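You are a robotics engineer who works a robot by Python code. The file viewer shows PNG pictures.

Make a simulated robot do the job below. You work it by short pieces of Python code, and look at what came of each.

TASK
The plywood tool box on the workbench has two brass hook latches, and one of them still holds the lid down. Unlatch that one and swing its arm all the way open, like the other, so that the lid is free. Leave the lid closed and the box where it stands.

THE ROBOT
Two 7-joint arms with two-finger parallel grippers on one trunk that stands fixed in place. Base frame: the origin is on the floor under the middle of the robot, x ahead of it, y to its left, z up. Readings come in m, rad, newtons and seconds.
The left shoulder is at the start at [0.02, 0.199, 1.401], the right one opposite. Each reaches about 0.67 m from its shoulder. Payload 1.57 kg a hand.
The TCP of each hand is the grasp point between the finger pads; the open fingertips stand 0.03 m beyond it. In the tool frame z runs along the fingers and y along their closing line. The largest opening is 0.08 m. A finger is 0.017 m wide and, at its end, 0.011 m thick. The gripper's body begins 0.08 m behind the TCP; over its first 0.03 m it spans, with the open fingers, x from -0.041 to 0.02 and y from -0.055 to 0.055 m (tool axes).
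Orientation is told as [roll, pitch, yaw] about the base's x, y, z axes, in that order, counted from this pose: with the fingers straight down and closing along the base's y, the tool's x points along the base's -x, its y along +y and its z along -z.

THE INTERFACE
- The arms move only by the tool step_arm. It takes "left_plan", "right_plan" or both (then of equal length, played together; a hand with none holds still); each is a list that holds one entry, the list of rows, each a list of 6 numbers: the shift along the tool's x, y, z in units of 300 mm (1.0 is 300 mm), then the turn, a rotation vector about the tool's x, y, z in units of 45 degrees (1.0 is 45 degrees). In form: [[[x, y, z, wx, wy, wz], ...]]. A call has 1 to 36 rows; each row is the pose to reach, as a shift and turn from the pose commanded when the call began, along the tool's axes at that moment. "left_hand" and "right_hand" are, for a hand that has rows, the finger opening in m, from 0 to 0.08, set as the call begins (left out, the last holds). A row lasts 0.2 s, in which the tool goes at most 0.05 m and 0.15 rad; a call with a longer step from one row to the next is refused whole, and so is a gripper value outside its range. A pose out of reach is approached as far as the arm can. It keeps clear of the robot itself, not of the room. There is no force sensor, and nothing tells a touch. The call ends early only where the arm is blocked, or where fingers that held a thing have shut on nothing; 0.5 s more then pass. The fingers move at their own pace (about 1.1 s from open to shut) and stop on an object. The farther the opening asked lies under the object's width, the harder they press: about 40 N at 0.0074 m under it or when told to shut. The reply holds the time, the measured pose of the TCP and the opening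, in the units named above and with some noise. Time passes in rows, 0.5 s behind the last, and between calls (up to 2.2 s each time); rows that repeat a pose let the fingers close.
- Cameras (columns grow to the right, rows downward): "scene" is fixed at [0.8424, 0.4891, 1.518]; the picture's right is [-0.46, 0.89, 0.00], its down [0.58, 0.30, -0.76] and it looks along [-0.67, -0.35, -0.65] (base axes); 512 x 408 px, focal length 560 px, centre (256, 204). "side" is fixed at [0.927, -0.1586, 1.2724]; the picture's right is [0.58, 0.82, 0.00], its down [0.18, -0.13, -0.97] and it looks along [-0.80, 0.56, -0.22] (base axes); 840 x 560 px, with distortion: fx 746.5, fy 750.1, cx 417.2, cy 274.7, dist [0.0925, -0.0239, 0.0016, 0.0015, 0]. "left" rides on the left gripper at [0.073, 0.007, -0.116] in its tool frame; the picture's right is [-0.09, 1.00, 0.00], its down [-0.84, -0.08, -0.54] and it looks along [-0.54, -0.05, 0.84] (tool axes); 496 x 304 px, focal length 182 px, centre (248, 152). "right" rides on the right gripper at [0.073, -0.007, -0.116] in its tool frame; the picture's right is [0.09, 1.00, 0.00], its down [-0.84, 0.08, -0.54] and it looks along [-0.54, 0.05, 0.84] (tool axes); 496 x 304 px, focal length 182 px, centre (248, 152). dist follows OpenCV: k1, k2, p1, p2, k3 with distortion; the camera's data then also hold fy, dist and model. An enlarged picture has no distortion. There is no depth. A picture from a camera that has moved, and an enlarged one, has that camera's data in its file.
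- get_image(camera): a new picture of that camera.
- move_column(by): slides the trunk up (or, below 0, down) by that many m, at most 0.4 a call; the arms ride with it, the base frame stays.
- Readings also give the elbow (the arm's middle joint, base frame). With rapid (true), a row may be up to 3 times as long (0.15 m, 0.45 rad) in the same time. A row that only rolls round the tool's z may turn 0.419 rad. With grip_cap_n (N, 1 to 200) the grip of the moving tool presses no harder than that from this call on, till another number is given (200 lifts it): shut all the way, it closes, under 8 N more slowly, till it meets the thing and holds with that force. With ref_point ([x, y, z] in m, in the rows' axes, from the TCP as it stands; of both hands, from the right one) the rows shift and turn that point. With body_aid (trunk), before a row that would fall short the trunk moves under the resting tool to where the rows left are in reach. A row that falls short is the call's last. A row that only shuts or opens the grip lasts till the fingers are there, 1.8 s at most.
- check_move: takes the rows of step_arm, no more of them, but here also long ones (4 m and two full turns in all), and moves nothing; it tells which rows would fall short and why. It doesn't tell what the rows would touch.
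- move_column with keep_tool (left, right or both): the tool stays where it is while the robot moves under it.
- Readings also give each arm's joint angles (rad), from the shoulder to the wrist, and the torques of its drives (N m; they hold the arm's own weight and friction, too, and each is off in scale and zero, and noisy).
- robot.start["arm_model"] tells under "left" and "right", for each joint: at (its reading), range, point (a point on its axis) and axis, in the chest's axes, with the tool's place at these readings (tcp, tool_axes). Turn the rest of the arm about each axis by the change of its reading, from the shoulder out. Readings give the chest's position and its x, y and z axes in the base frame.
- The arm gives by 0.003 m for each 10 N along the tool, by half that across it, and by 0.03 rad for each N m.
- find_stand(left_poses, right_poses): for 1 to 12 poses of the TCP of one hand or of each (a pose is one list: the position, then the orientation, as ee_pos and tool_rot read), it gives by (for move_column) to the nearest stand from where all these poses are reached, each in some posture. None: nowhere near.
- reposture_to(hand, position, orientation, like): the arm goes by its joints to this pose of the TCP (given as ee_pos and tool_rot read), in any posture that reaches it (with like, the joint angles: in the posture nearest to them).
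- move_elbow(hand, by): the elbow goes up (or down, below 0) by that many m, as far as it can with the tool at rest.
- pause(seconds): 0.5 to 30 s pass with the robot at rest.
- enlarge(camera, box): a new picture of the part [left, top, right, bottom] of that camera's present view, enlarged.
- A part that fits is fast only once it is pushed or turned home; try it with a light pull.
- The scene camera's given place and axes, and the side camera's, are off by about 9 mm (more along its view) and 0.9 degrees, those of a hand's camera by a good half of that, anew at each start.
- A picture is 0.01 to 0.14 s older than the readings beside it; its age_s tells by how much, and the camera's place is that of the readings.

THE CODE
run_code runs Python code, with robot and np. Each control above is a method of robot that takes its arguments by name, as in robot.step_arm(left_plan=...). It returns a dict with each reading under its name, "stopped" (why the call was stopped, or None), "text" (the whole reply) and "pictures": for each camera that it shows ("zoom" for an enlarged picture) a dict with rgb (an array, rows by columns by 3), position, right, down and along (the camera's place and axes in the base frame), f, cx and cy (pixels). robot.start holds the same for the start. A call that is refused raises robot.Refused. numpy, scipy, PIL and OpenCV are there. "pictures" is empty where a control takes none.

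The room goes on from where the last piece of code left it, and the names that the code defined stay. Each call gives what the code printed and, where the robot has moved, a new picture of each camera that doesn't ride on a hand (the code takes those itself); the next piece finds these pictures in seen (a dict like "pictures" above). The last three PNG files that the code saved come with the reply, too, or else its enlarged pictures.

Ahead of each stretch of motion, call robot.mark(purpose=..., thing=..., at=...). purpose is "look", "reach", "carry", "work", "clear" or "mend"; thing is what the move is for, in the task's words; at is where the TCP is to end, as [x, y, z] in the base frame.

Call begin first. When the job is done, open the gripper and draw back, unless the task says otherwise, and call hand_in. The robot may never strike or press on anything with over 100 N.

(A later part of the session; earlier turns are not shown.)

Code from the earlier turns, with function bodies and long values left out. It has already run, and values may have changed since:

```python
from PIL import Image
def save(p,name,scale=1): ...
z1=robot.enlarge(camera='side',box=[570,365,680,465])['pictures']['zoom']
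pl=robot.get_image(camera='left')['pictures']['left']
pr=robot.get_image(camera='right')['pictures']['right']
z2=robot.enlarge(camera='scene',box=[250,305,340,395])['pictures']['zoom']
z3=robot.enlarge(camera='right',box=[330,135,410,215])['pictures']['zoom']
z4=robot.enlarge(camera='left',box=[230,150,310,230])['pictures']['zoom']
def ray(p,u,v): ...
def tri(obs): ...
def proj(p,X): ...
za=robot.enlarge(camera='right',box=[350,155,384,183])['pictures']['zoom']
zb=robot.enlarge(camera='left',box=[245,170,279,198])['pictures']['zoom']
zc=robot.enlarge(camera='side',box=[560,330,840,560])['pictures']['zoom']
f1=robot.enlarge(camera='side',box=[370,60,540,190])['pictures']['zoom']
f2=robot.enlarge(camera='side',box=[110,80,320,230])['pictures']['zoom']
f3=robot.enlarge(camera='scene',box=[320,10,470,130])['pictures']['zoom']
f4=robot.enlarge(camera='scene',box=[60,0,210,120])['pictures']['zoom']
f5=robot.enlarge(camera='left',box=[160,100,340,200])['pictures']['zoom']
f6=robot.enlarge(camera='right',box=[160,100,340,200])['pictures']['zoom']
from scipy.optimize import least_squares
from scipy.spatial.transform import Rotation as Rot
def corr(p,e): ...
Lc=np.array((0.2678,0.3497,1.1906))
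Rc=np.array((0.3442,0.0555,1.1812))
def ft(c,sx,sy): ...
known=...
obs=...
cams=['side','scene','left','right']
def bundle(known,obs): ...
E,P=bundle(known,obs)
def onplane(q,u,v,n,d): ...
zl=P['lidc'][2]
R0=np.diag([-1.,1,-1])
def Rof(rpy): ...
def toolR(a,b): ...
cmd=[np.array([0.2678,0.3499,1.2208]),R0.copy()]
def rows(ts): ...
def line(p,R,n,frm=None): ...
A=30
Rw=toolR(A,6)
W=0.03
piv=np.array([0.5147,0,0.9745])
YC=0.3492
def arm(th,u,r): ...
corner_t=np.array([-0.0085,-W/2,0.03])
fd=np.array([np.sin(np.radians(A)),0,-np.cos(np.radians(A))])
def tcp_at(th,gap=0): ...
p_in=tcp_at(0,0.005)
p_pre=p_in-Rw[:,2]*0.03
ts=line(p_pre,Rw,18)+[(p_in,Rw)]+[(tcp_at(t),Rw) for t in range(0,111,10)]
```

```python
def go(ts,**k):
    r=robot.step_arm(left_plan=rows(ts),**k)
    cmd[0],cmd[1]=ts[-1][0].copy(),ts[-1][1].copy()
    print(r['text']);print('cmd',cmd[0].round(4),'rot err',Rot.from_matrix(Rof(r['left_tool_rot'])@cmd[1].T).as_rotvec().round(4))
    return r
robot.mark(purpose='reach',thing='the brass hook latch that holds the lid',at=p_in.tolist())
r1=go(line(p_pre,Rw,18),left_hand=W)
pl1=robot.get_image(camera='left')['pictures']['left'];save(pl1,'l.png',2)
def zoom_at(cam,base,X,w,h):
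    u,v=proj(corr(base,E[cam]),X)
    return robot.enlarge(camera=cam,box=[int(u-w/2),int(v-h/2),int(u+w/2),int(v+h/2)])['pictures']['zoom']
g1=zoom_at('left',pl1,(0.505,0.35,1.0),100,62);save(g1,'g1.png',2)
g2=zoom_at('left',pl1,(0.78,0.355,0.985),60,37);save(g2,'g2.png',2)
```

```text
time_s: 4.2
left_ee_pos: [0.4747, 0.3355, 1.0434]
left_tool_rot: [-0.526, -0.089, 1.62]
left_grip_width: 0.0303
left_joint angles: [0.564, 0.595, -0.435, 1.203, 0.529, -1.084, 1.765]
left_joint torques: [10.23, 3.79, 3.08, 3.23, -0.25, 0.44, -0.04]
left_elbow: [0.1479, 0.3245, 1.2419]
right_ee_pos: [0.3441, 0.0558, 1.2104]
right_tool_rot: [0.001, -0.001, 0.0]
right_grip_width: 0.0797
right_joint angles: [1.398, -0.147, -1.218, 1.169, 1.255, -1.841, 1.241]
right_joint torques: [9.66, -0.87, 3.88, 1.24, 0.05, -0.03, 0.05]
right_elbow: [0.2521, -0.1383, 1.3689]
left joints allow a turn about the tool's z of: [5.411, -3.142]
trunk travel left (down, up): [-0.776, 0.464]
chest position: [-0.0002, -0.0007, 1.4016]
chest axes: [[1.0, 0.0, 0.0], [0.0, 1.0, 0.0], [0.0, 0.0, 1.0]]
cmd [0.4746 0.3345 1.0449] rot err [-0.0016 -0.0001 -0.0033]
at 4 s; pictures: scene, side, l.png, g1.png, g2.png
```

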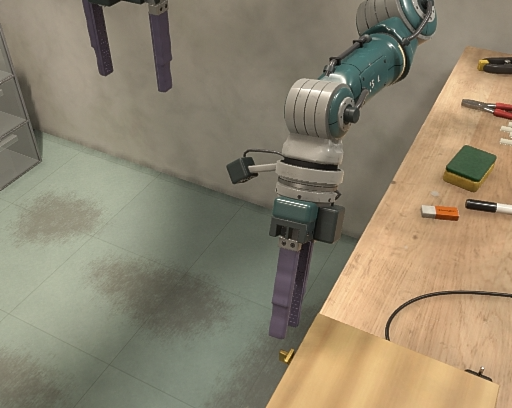

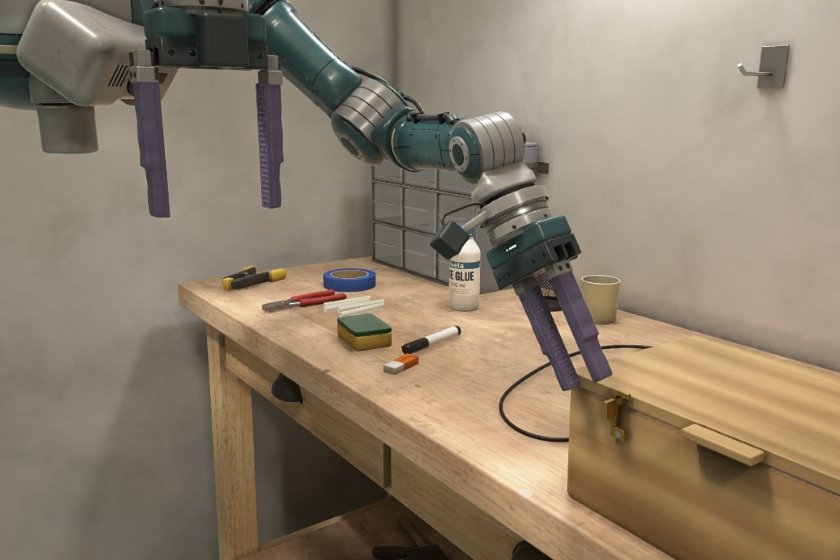

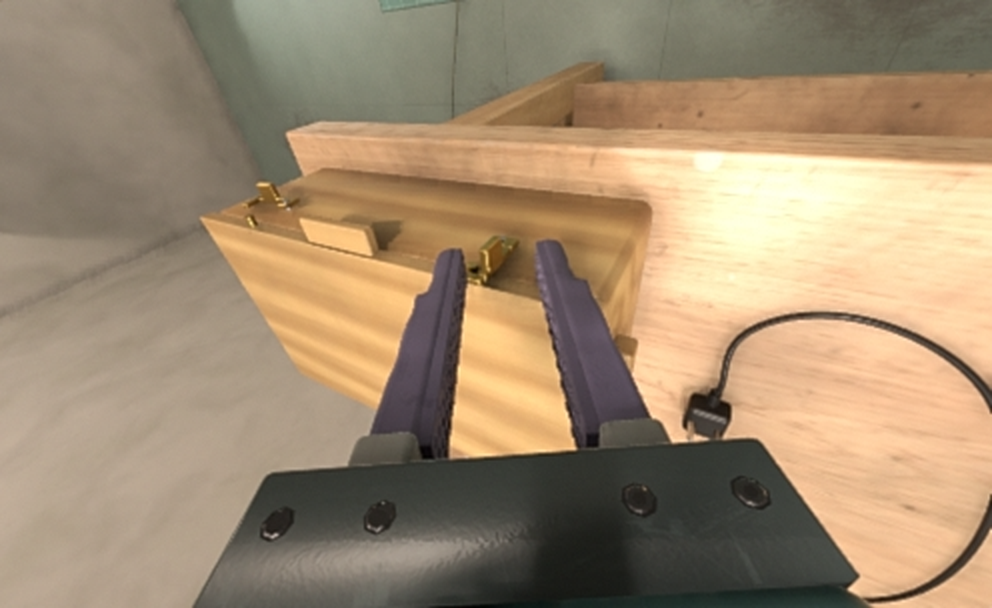

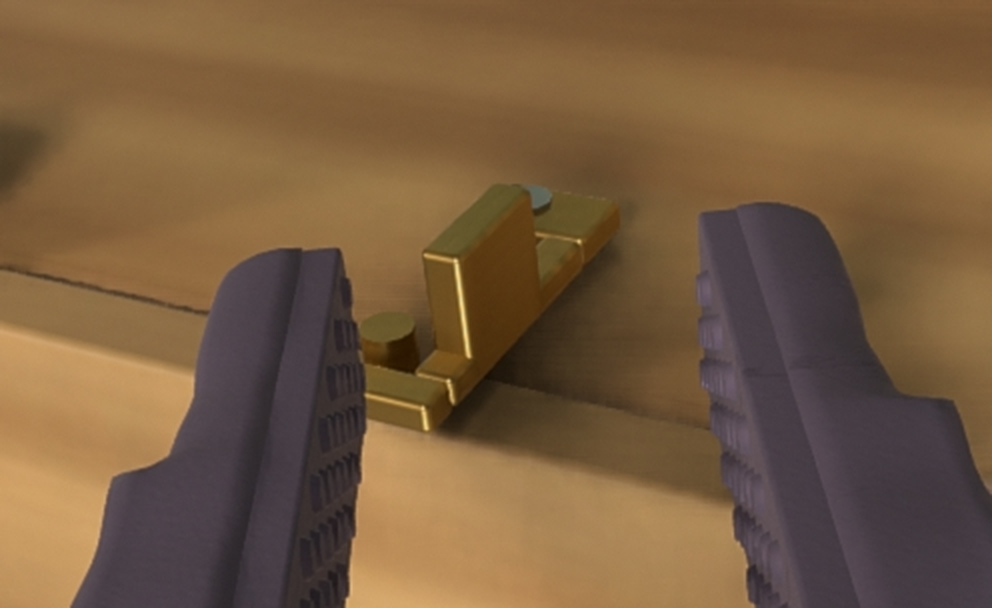

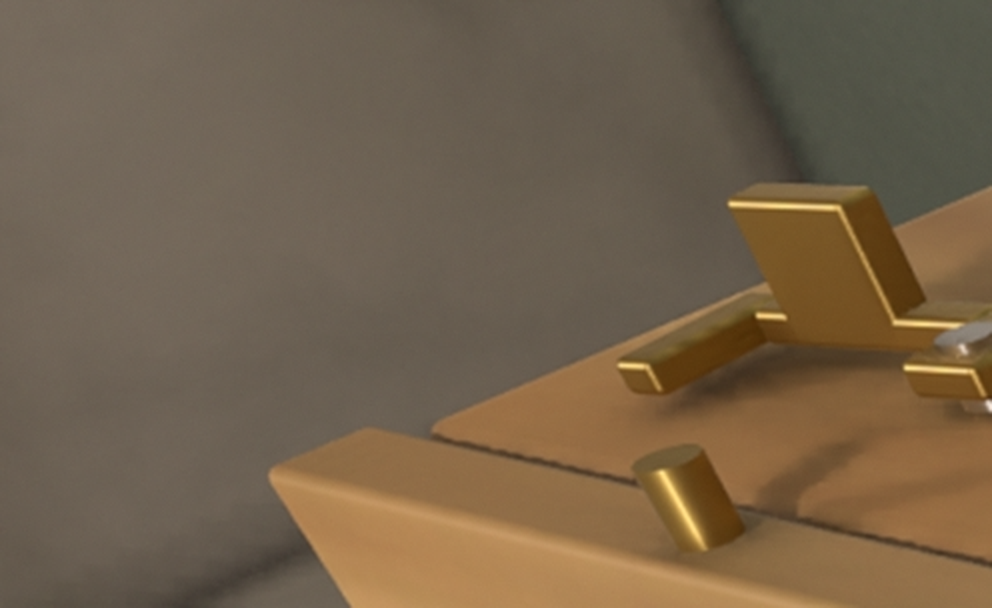

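```python
g3=zoom_at('left',pl1,(0.752,0.353,0.983),56,34);save(g3,'g3.png',2)
g4=zoom_at('side',seen['side'],(0.5,0.348,1.0),140,94);save(g4,'g4.png',1.5)
g5=zoom_at('scene',seen['scene'],(0.5,0.348,1.01),86,68);save(g5,'g5.png',2)
q=corr(g1,E['left'])
for n in ('hook_tl_out','tab_top_out_mx','tab_top_out_px','tab_bot_out_mx','peg','pivot'): print(n,(proj(q,P[n])*2).round())
q=corr(g2,E['left'])
a=onplane(q,729/2,203/2,(0,1,0),0.3423);b=onplane(q,840/2,208/2,(0,1,0),0.3423);d=a-b;print(a,b,np.linalg.norm(d),np.degrees(np.arctan2(d[0],d[2])))
a=onplane(q,757/2,315/2,(0,1,0),0.3544);b=onplane(q,950/2,325/2,(0,1,0),0.3544);d=a-b;print(a,b,np.degrees(np.arctan2(d[0],d[2])))
print(onplane(q,667/2,459/2,(0,1,0),0.3518))
for p in (pl1,g1,g2,g3): print(p['position'],p['along'])
```

```text
hook_tl_out [428. 416.]
tab_top_out_mx [461. 264.]
tab_top_out_px [428. 257.]
tab_bot_out_mx [535. 191.]
peg [389. 330.]
pivot [533. 198.]
[0.73865318 0.3423     0.97779125] [0.72420032 0.3423     0.97527707] 0.01466991096081059 80.13170589978482
[0.74389504 0.3544     0.97794075] [0.71876146 0.3544     0.97318831] 79.29252617067164
[0.70980108 0.3518     1.00767221]
[0.4163 0.2511 1.1315] [ 0.4344  0.6234 -0.6502]
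[0.4163 0.2511 1.1315] [ 0.4344  0.6234 -0.6502]
[0.4163 0.2511 1.1315] [ 0.4344  0.6234 -0.6502]
[0.4163 0.2511 1.1315] [ 0.4344  0.6234 -0.6502]
at 4 s; pictures: g3.png, g4.png, g5.png
```

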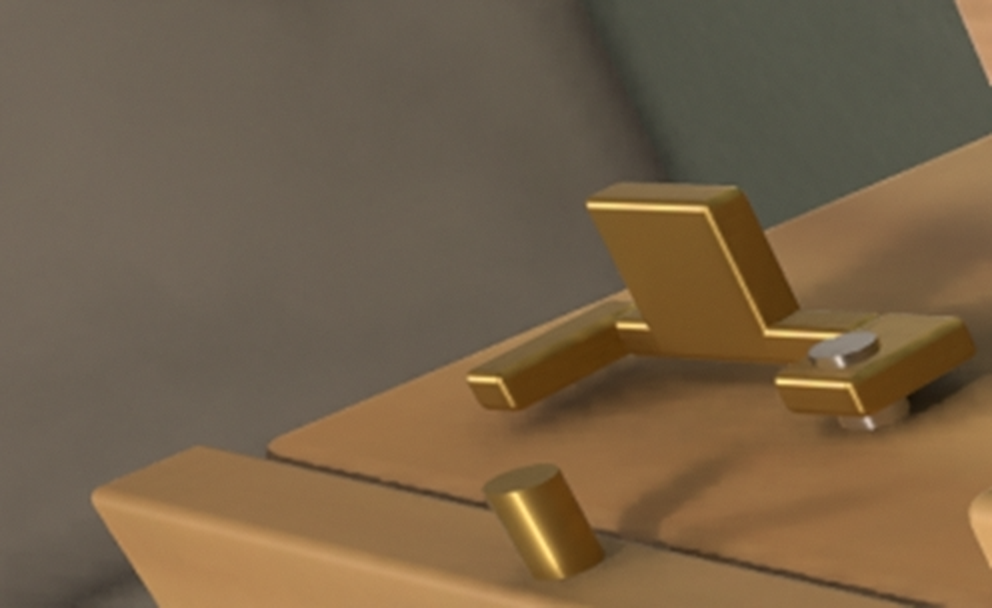

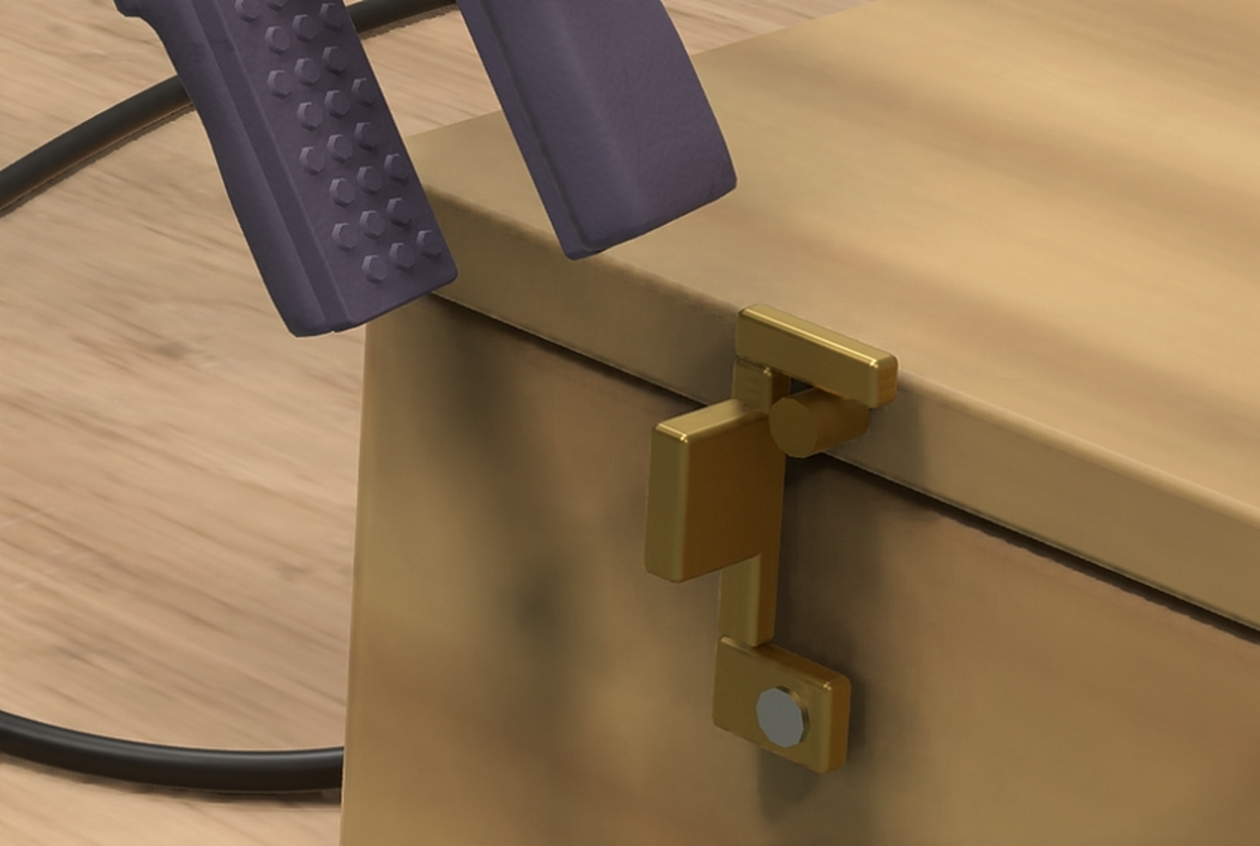

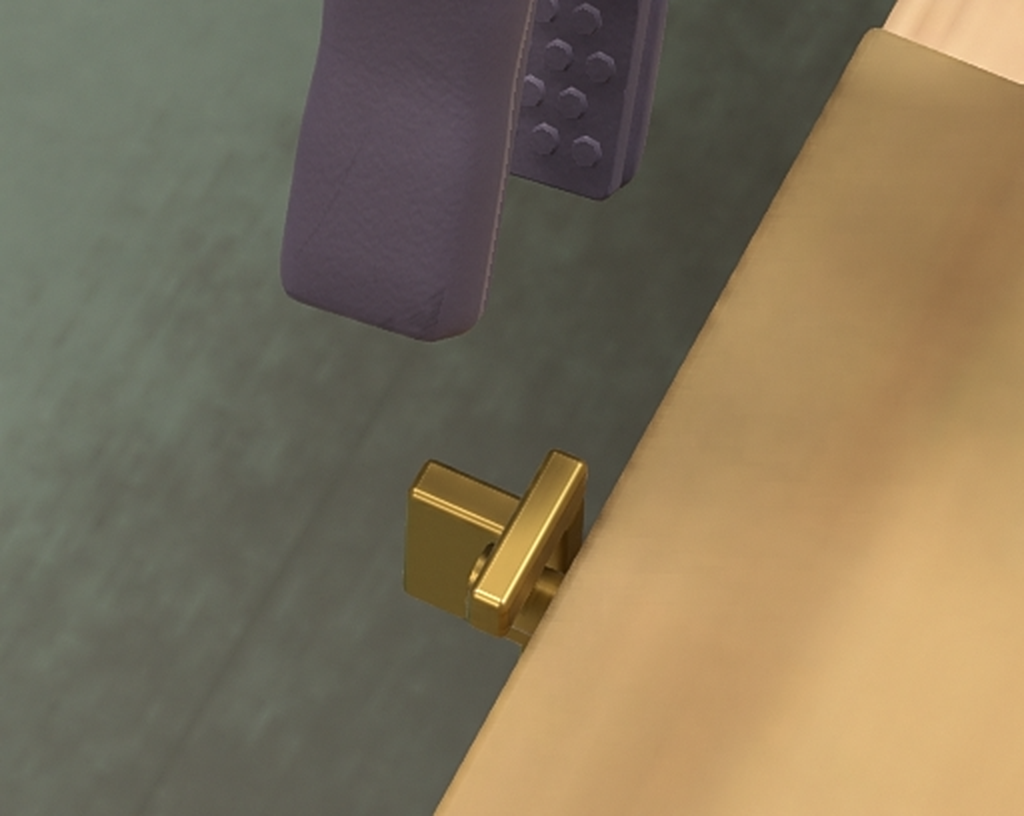

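```python
pm=np.array(r1['left_ee_pos']);Rm=Rof(r1['left_tool_rot'])
def ft2(sx,sy): return pm+Rm@np.array([sx*0.0083,sy*0.0157,0.03])
new=[('side',g4,1.5,(457,278),ft2(-1,1)),('side',g4,1.5,(354,327),ft2(1,1)),('side',g4,1.5,(567,257),ft2(1,-1)),('scene',g5,2,(605,200),ft2(-1,1)),('left',g1,2,(341,248),ft2(1,-1)),('left',g1,2,(698,212),ft2(1,1))]
for c,p,s,uv,X in new: print(c,uv,(proj(corr(p,E[c]),X)*s).round())
obs['hook_tl_out'].append(('left',g1,2,(428,407)))
obs['tab_top_out_mx'].append(('left',g1,2,(459,259)))
obs['tab_top_out_px'].append(('left',g1,2,(423,254)))
obs['tab_bot_out_mx'].append(('left',g1,2,(529,187)))
obs['peg'].append(('left',g1,2,(387,326)))
obs['pivot'].append(('left',g1,2,(529,197)))
E,P=bundle(known+new,obs)
```

```text
side (457, 278) [466. 276.]
side (354, 327) [359. 326.]
side (567, 257) [569. 261.]
scene (605, 200) [613. 209.]
left (341, 248) [351. 257.]
left (698, 212) [710. 224.]
rms 0.4078934467017485 max 1.5281874392061887
side [ 0.0013  0.0037 -0.0008 -0.0045 -0.0057 -0.0009]
scene [-0.0032 -0.0033  0.0015  0.0052  0.0005 -0.004 ]
left [-0.0033  0.0023  0.0008  0.0053  0.0066  0.0052]
right [ 0.0042 -0.0017  0.0022 -0.0009  0.0014 -0.0005]
lidc [0.4452 0.3604 1.0109] [0.0004 0.0004 0.0005]
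hook_tl_out [0.5054 0.3546 1.0143] [0.0004 0.0004 0.0005]
hook_tip_out [0.5227 0.3547 1.0143] [0.0005 0.0005 0.0005]
tab_top_out_mx [0.5055 0.3425 1.0049] [0.0004 0.0004 0.0005]
tab_top_out_px [0.5095 0.3425 1.0049] [0.0004 0.0004 0.0005]
tab_bot_out_mx [0.5056 0.3423 0.9895] [0.0005 0.0005 0.0006]
peg [0.5151 0.352  1.0056] [0.0005 0.0005 0.0006]
pivot [0.5149 0.3529 0.9743] [0.0005 0.0005 0.0006]
pap1 [ 1.2246e+00 -5.8600e-02  1.2000e-03] [0.0063 0.0043 0.004 ]
pap2 [1.4316e+00 1.6990e-01 1.1000e-03] [0.0069 0.0041 0.004 ]
pap3 [ 1.3893e+00 -2.0520e-01  1.2000e-03] [0.0071 0.0045 0.004 ]
matc [ 5.6110e-01 -1.2515e+00  1.2000e-03] [0.0056 0.0083 0.004 ]
matd [0.5523 0.2045 0.0012] [0.0042 0.0042 0.004 ]
at 4 s; pictures: none, as the robot has not moved
```

```python
piv=np.array([0.515,0,0.9743]);off=np.array([0,-0.0006,0.001])
p_in=tcp_at(0,0.004)+off
robot.mark(purpose='reach',thing='the tab of the latched brass hook',at=p_in.tolist())
r2=go(line(p_in,Rw,4))
def look3():
    global h1,h2,h3,plx
    plx=robot.get_image(camera='left')['pictures']['left']
    h1=zoom_at('left',plx,(0.505,0.35,0.99),110,68);save(h1,'h1.png',2)
    h2=zoom_at('side',robot.start['pictures']['side'],(0.5,0.348,1.0),140,94);save(h2,'h2.png',1.5)
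    h3=zoom_at('scene',robot.start['pictures']['scene'],(0.5,0.348,1.01),86,68);save(h3,'h3.png',2)
look3()
```

```text
time_s: 5.3
left_ee_pos: [0.4888, 0.3375, 1.0192]
left_tool_rot: [-0.526, -0.089, 1.62]
left_grip_width: 0.0303
left_joint angles: [0.642, 0.511, -0.456, 0.951, 0.524, -0.948, 1.677]
left_joint torques: [10.13, 3.92, 2.61, 3.42, -0.2, 0.4, 0.01]
left_elbow: [0.1677, 0.3062, 1.2459]
right_ee_pos: [0.3441, 0.0557, 1.2105]
right_tool_rot: [0.001, -0.001, 0.0]
right_grip_width: 0.0797
right_joint angles: [1.398, -0.147, -1.218, 1.169, 1.255, -1.841, 1.241]
right_joint torques: [9.42, -1.15, 3.92, 1.05, 0.1, -0.02, 0.03]
right_elbow: [0.2521, -0.1383, 1.3689]
left joints allow a turn about the tool's z of: [5.236, -2.618]
trunk travel left (down, up): [-0.776, 0.464]
chest position: [-0.0002, -0.0007, 1.4016]
chest axes: [[1.0, 0.0, 0.0], [0.0, 1.0, -0.0001], [0.0, 0.0001, 1.0]]
cmd [0.489  0.337  1.0194] rot err [-0.0016 -0.0001 -0.0033]
at 5 s; pictures: scene, side, h1.png, h2.png, h3.png
```

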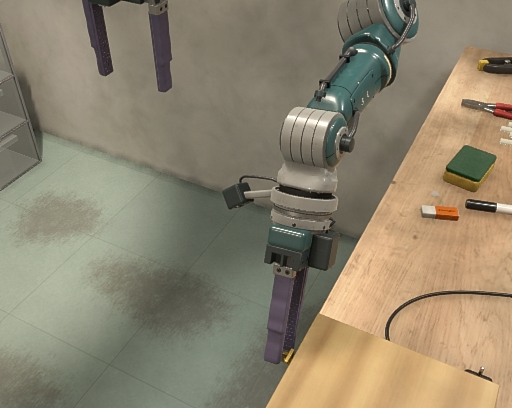

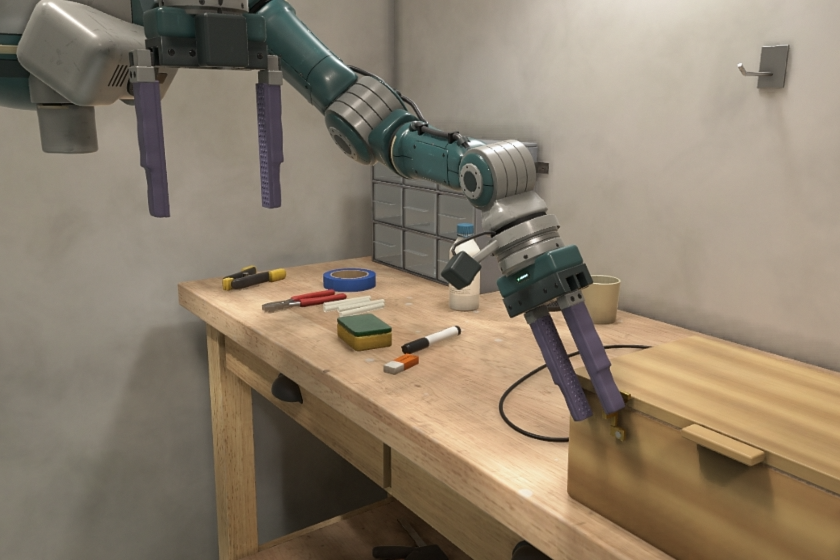

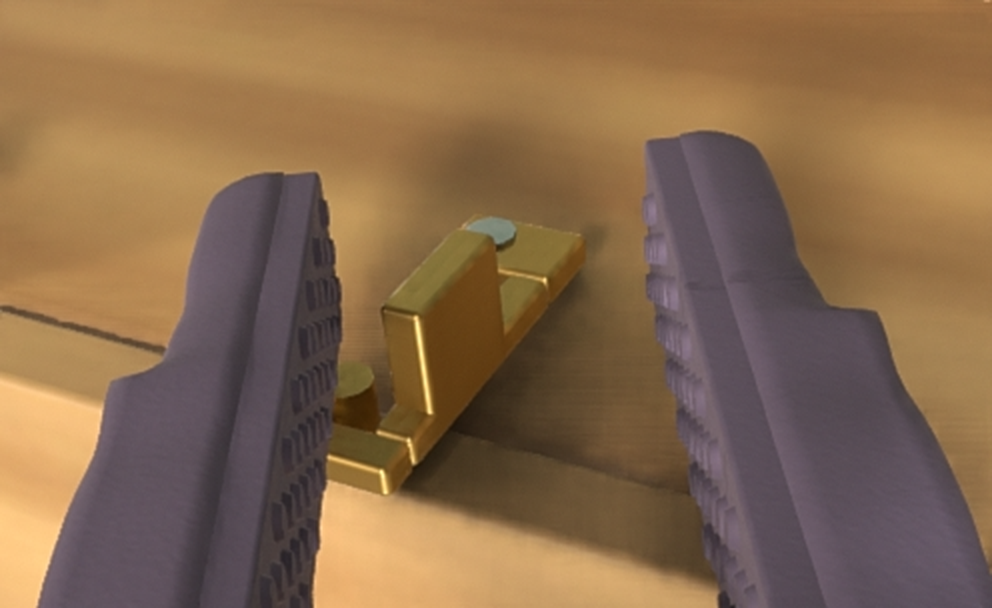

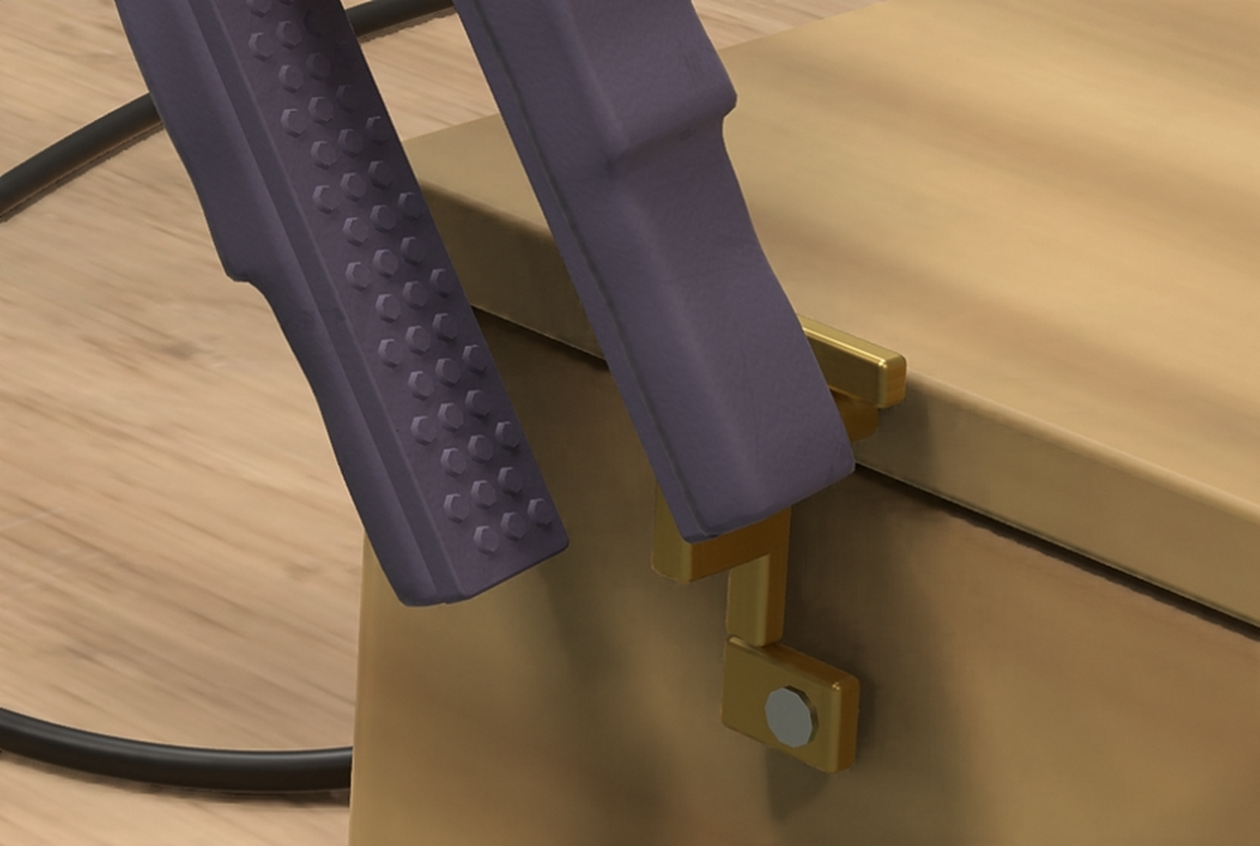

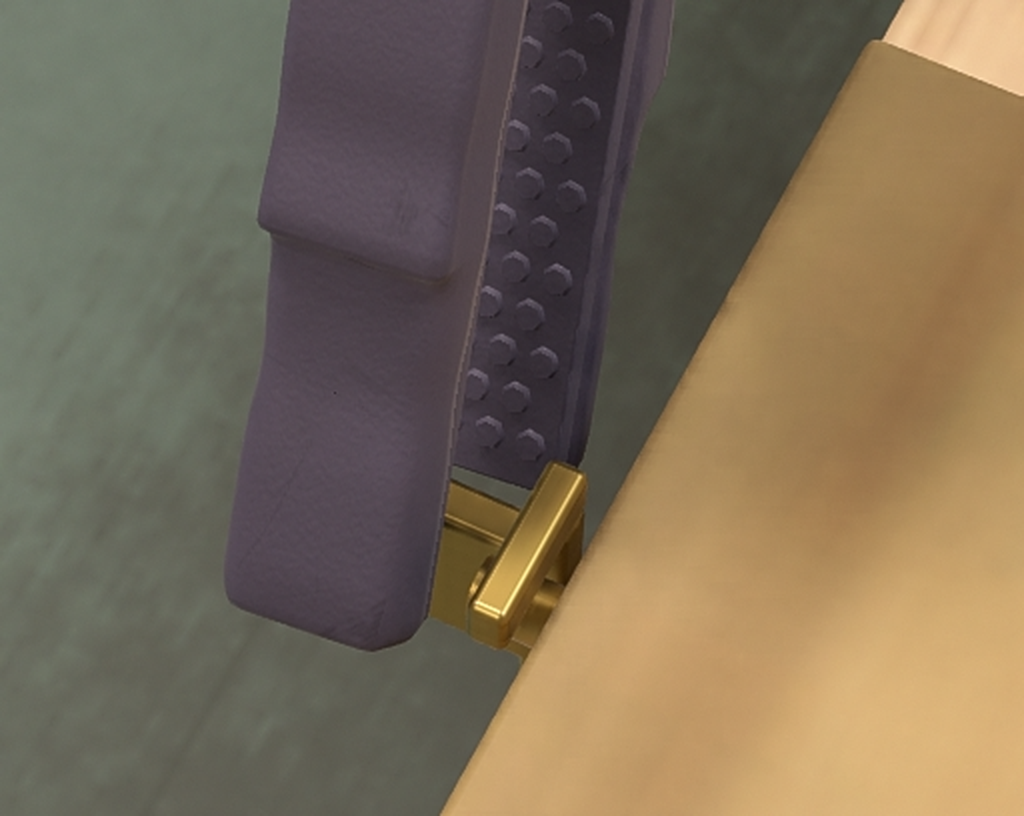

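```python
off=np.array([0,-0.0003,0.0003])
ths=[0,6,13,21,30,39,48,57,65,72,77,80,82]
ts=[(tcp_at(0,0.002)+off,Rw)]+[(tcp_at(t)+off,Rw) for t in ths]
robot.mark(purpose='work',thing='swing the hook latch arm all the way open',at=ts[-1][0].tolist())
r3=go(ts)
look3()
```

```text
time_s: 8.2
left_ee_pos: [0.4648, 0.3383, 0.9922]
left_tool_rot: [-0.532, -0.091, 1.62]
left_grip_width: 0.0304
left_joint angles: [0.513, 0.534, -0.438, 1.03, 0.501, -0.887, 1.717]
left_joint torques: [6.47, 3.25, 1.9, 1.96, 0.14, -0.04, -0.01]
left_elbow: [0.1458, 0.3091, 1.2312]
right_ee_pos: [0.3444, 0.056, 1.2106]
right_tool_rot: [0.001, -0.001, 0.0]
right_grip_width: 0.0797
right_joint angles: [1.398, -0.147, -1.218, 1.169, 1.255, -1.841, 1.241]
right_joint torques: [9.51, -1.25, 3.78, 1.24, 0.07, 0.0, 0.06]
right_elbow: [0.2521, -0.1383, 1.3689]
left joints allow a turn about the tool's z of: [5.76, -3.142]
trunk travel left (down, up): [-0.776, 0.464]
chest position: [-0.0, -0.0005, 1.4017]
chest axes: [[1.0, 0.0, 0.0004], [0.0, 1.0, 0.0004], [-0.0004, -0.0004, 1.0]]
cmd [0.4634 0.3373 0.99  ] rot err [ 0.0007 -0.006  -0.0038]
at 8 s; pictures: scene, side, h1.png, h2.png, h3.png
```

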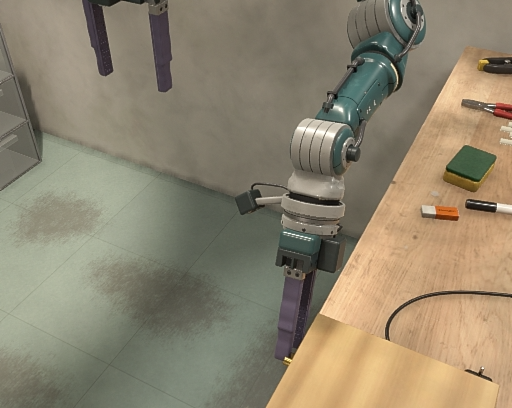

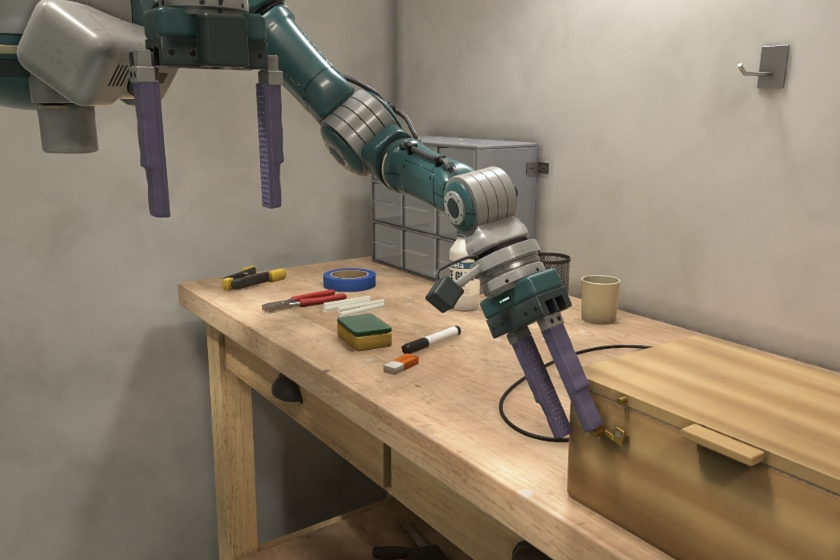

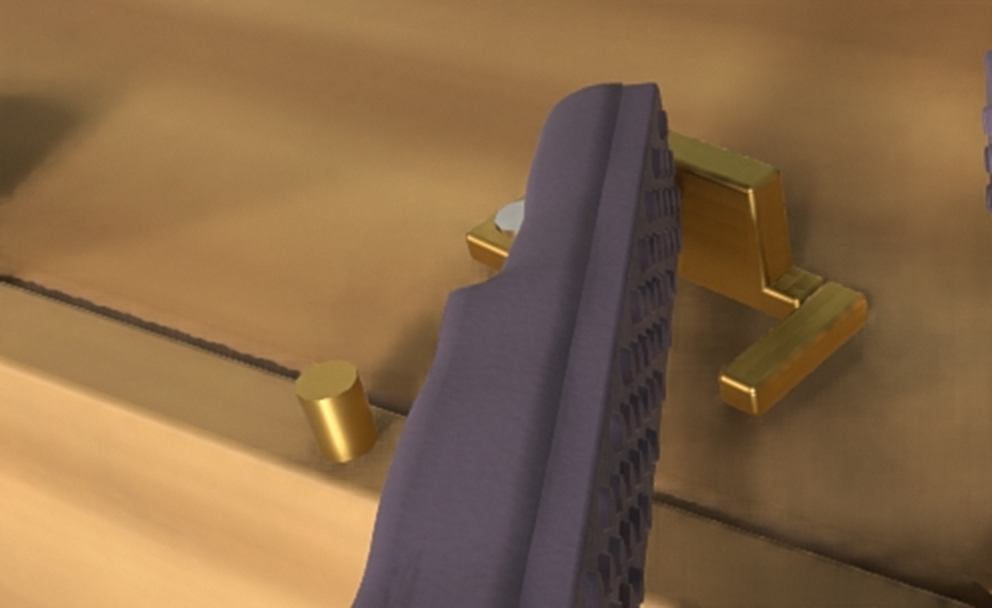

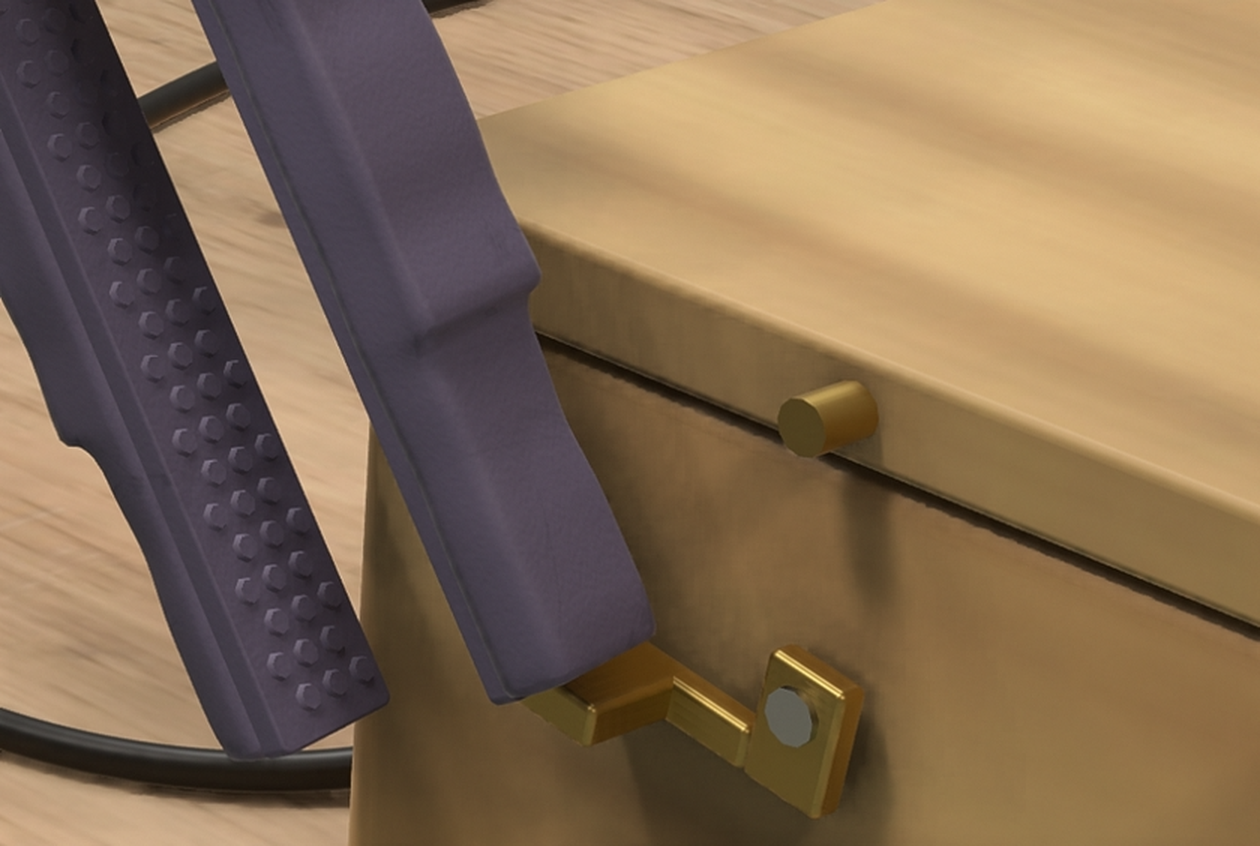

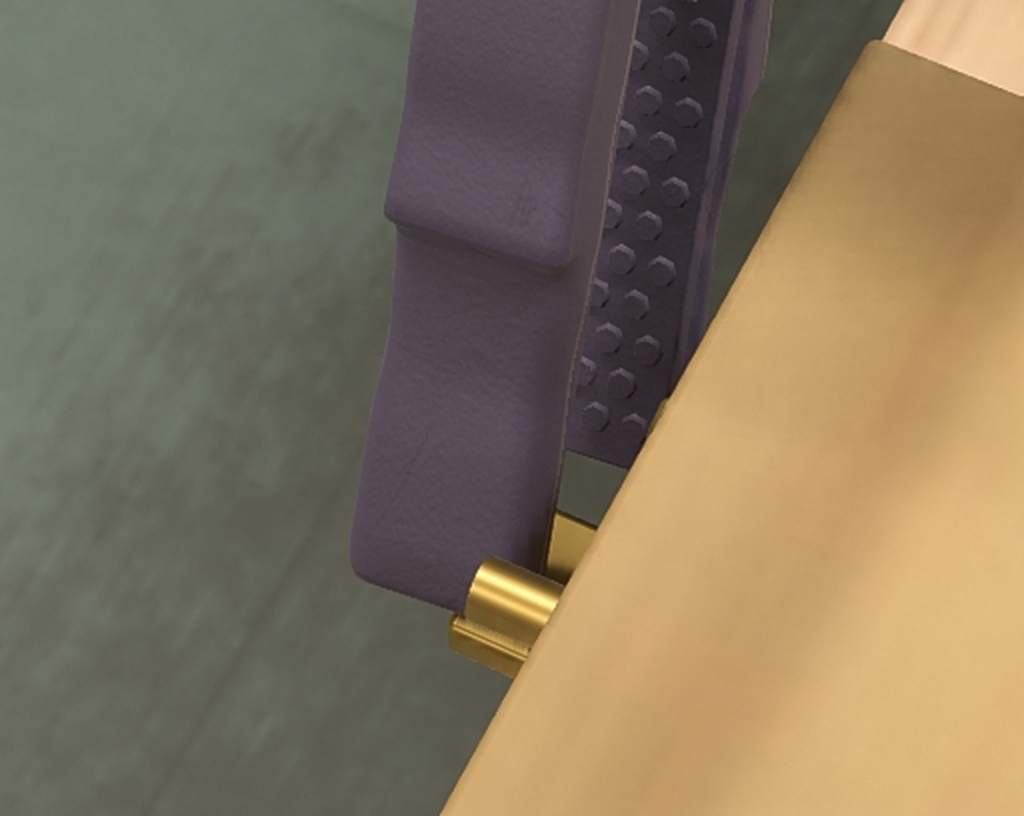

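```python
def ang(q,uv,s,name):
    X=onplane(q,uv[0]/s,uv[1]/s,(0,1,0),P[name][1]);d=X-P['pivot'];d0=P[name]-P['pivot']
    return X.round(4),round(np.degrees(np.arctan2(d[2],d[0])-np.arctan2(d0[2],d0[0]))%360,1),round(np.hypot(d[0],d[2]),4),round(np.hypot(d0[0],d0[2]),4)
q=corr(h1,E['left'])
print(ang(q,(721,374),2,'hook_tip_out'));print(ang(q,(751,192),2,'tab_top_out_px'));print(ang(q,(779,168),2,'tab_top_out_mx'));print(ang(q,(865,294),2,'hook_tl_out'));print(ang(q,(753,389),2,'hook_tip_out'));print(ang(q,(326,381),2,'peg'))
q=corr(h2,E['side'])
print(ang(q,(584,746),1.5,'tab_bot_out_mx'));print(ang(q,(801,427),1.5,'peg'))
a=onplane(q,674/1.5,680/1.5,(0,1,0),0.3546);b=onplane(q,745/1.5,730/1.5,(0,1,0),0.3546);d=a-b;print(np.degrees(np.arctan2(-d[0],d[2])))
a=onplane(q,841/1.5,697/1.5,(0,1,0),0.3546);b=onplane(q,812/1.5,815/1.5,(0,1,0),0.3546);d=a-b;print(np.degrees(np.arctan2(d[2],d[0])))
```

```text
(array([0.4826, 0.3547, 0.9859]), np.float64(81.1), np.float64(0.0344), np.float64(0.0408))
(array([0.4852, 0.3425, 0.973 ]), np.float64(82.4), np.float64(0.0297), np.float64(0.0312))
(array([0.4848, 0.3425, 0.9683]), np.float64(84.2), np.float64(0.0307), np.float64(0.032))
(array([0.4755, 0.3546, 0.9696]), np.float64(83.3), np.float64(0.0397), np.float64(0.0411))
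(array([0.4786, 0.3547, 0.9866]), np.float64(82.1), np.float64(0.0384), np.float64(0.0408))
(array([0.5158, 0.352 , 1.0043]), np.float64(358.5), np.float64(0.0301), np.float64(0.0314))
(array([0.498 , 0.3423, 0.9675]), np.float64(80.2), np.float64(0.0182), np.float64(0.0179))
(array([0.5149, 0.352 , 1.0057]), np.float64(0.2), np.float64(0.0315), np.float64(0.0314))
78.59271090413247
79.27643595092069
at 8 s; pictures: none, as the robot has not moved
```

```python
from PIL import ImageDraw
def overlay(p,cam,th,name,s=3,crop=None):
    q=corr(p,E[cam]);im=Image.fromarray(p['rgb'].astype(np.uint8));im=im.resize((im.width*s,im.height*s),Image.LANCZOS);dr=ImageDraw.Draw(im)
    for t,col in th:
        for X in pts0:
            d=X-P['pivot'];a=np.radians(t)
            Y=P['pivot']+np.array([d[0]*np.cos(a)-d[2]*np.sin(a),d[1],d[0]*np.sin(a)+d[2]*np.cos(a)])
            u,v=proj(q,Y)*s;dr.ellipse([u-2,v-2,u+2,v+2],fill=col)
    if crop: im=im.crop([c*s/1.5 for c in crop])
    im.save(name)
q0=corr(g4,E['side'])
pts0=[onplane(q0,u/1.5,v/1.5,(0,1,0),y) for u,v,y in ((644,570,.3424),(677,584,.3424),(712,720,.3546),(830,776,.3546),(834,685,.3546),(717,637,.3546),(653,427,.3424),(686,440,.3424),(740,311,.3546),(877,367,.3546),(780,717,.3529))]
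overlay(h2,'side',[(75,'red'),(80,'cyan'),(85,'magenta')],'o.png',4,(480,600,900,846))
pm=np.array(r3['left_ee_pos']);Rm=Rof(r3['left_tool_rot'])
print((proj(corr(h2,E['side']),ft2(-1,1))*1.5).round(),'seen 389,703')
```

```text
[399. 692.] seen 389,703
at 8 s; pictures: o.png
```

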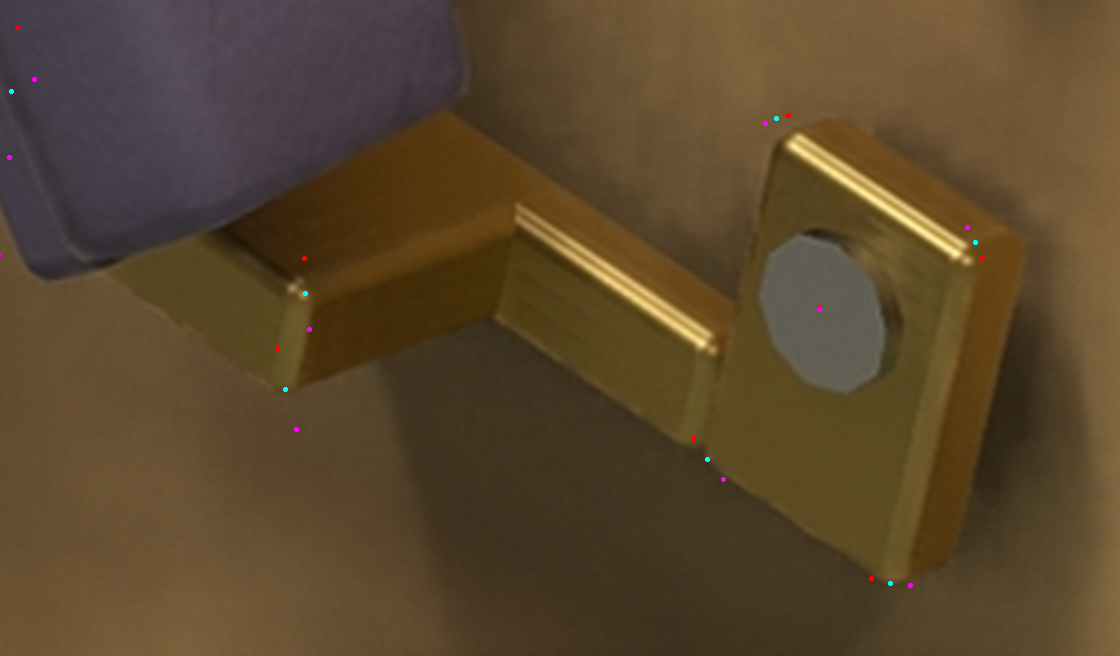

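```python
p_out=np.array([0.415,0.295,1.10])
robot.mark(purpose='clear',thing='the opened hook latch',at=p_out.tolist())
r4=go(line(p_out,Rw,7),left_hand=0.08)
plx=robot.get_image(camera='left')['pictures']['left']
k1=zoom_at('left',plx,(0.59,0.355,0.985),150,92);save(k1,'k1.png',2)
k2=zoom_at('side',robot.start['pictures']['side'],(0.5,0.348,1.0),140,94)
overlay(k2,'side',[(80,'cyan')],'k2.png',2)
```

```text
time_s: 10.0
left_ee_pos: [0.4144, 0.2951, 1.098]
left_tool_rot: [-0.531, -0.089, 1.624]
left_grip_width: 0.08
left_joint angles: [0.346, 0.728, -0.36, 1.826, 0.499, -1.414, 2.033]
left_joint torques: [8.55, 3.65, 3.83, 2.56, -0.21, 0.43, -0.1]
left_elbow: [0.1071, 0.3532, 1.2336]
right_ee_pos: [0.3441, 0.0558, 1.2105]
right_tool_rot: [0.001, -0.001, 0.0]
right_grip_width: 0.0797
right_joint angles: [1.398, -0.147, -1.218, 1.169, 1.257, -1.843, 1.241]
right_joint torques: [9.96, -1.41, 3.8, 1.25, 0.07, -0.04, 0.08]
right_elbow: [0.2521, -0.1383, 1.3689]
left joints allow a turn about the tool's z of: [5.585, -1.92]
trunk travel left (down, up): [-0.776, 0.464]
chest position: [-0.0002, -0.0007, 1.4013]
chest axes: [[1.0, 0.0, 0.0], [0.0, 1.0, 0.0], [0.0, 0.0, 1.0]]
cmd [0.415 0.295 1.1  ] rot err [-0.0014 -0.0051  0.0002]
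at 10 s; pictures: scene, side, k1.png, k2.png
```

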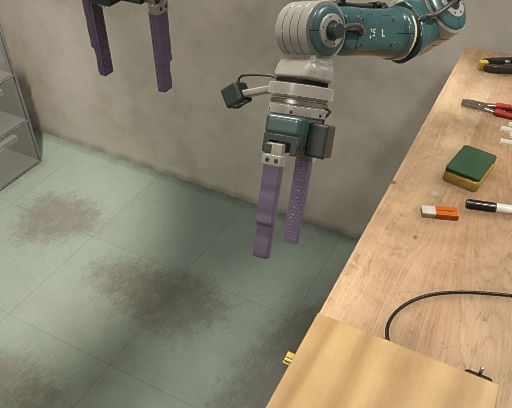

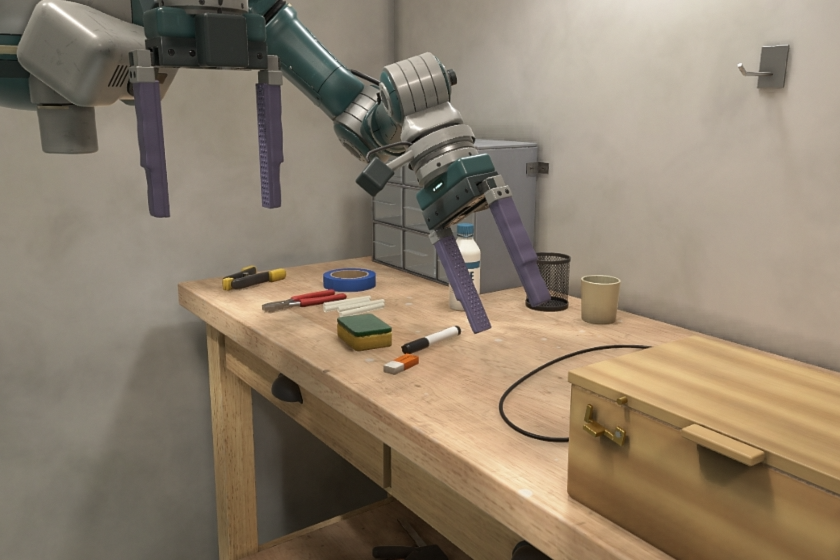

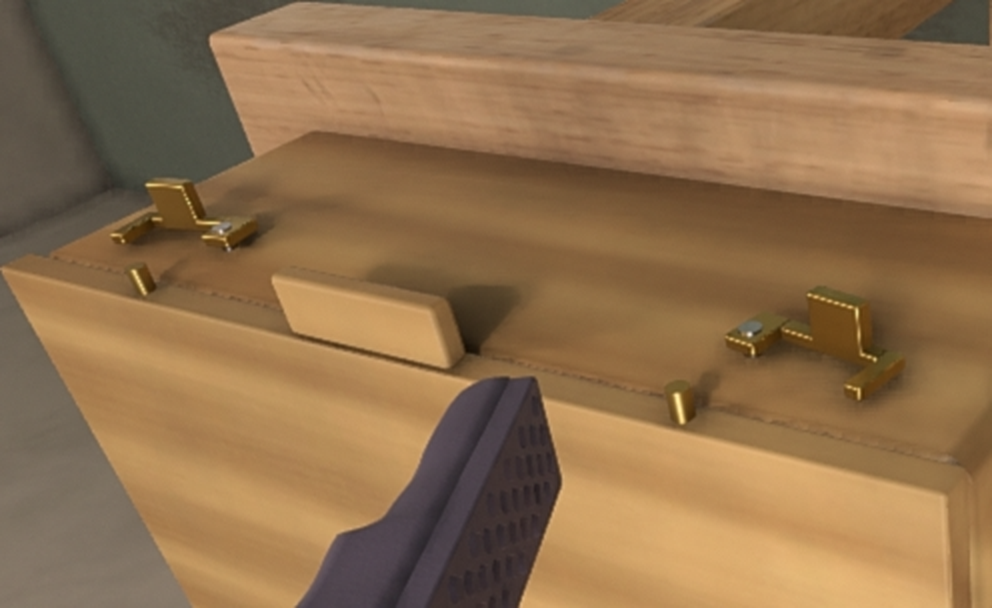

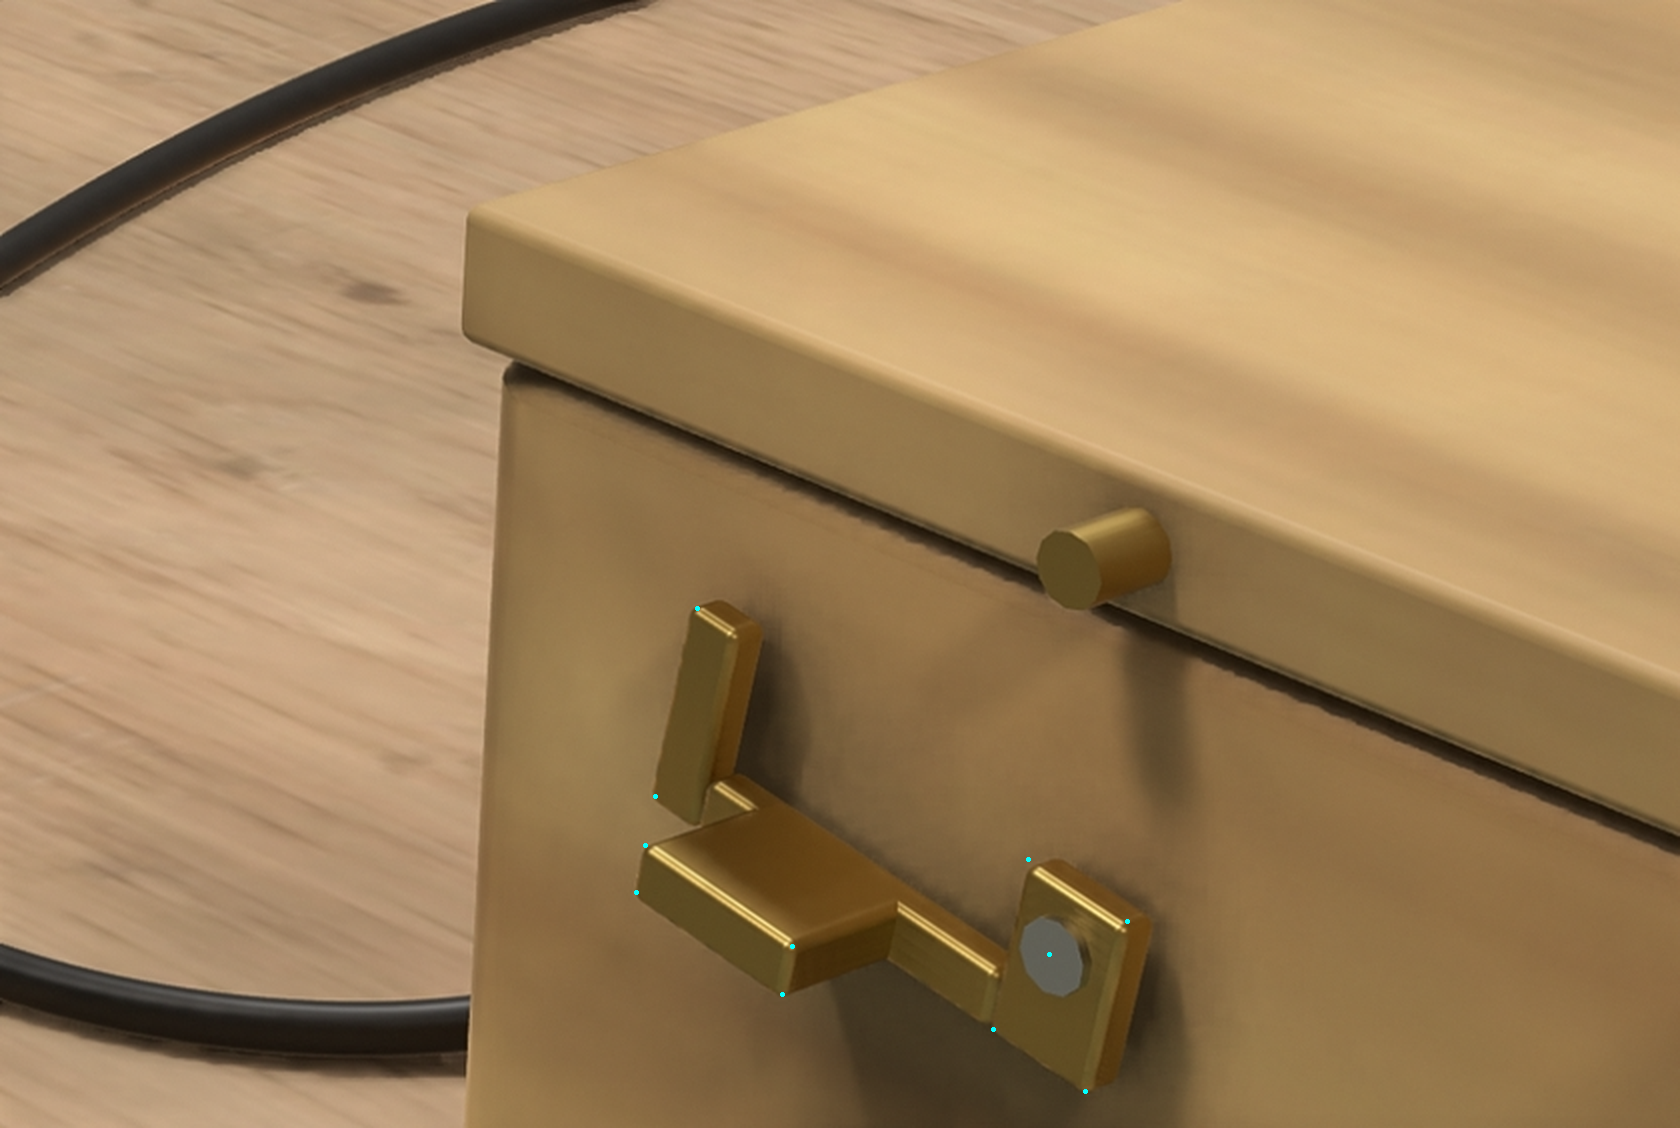

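Request:
hand_in()

```text
Handed in.
```

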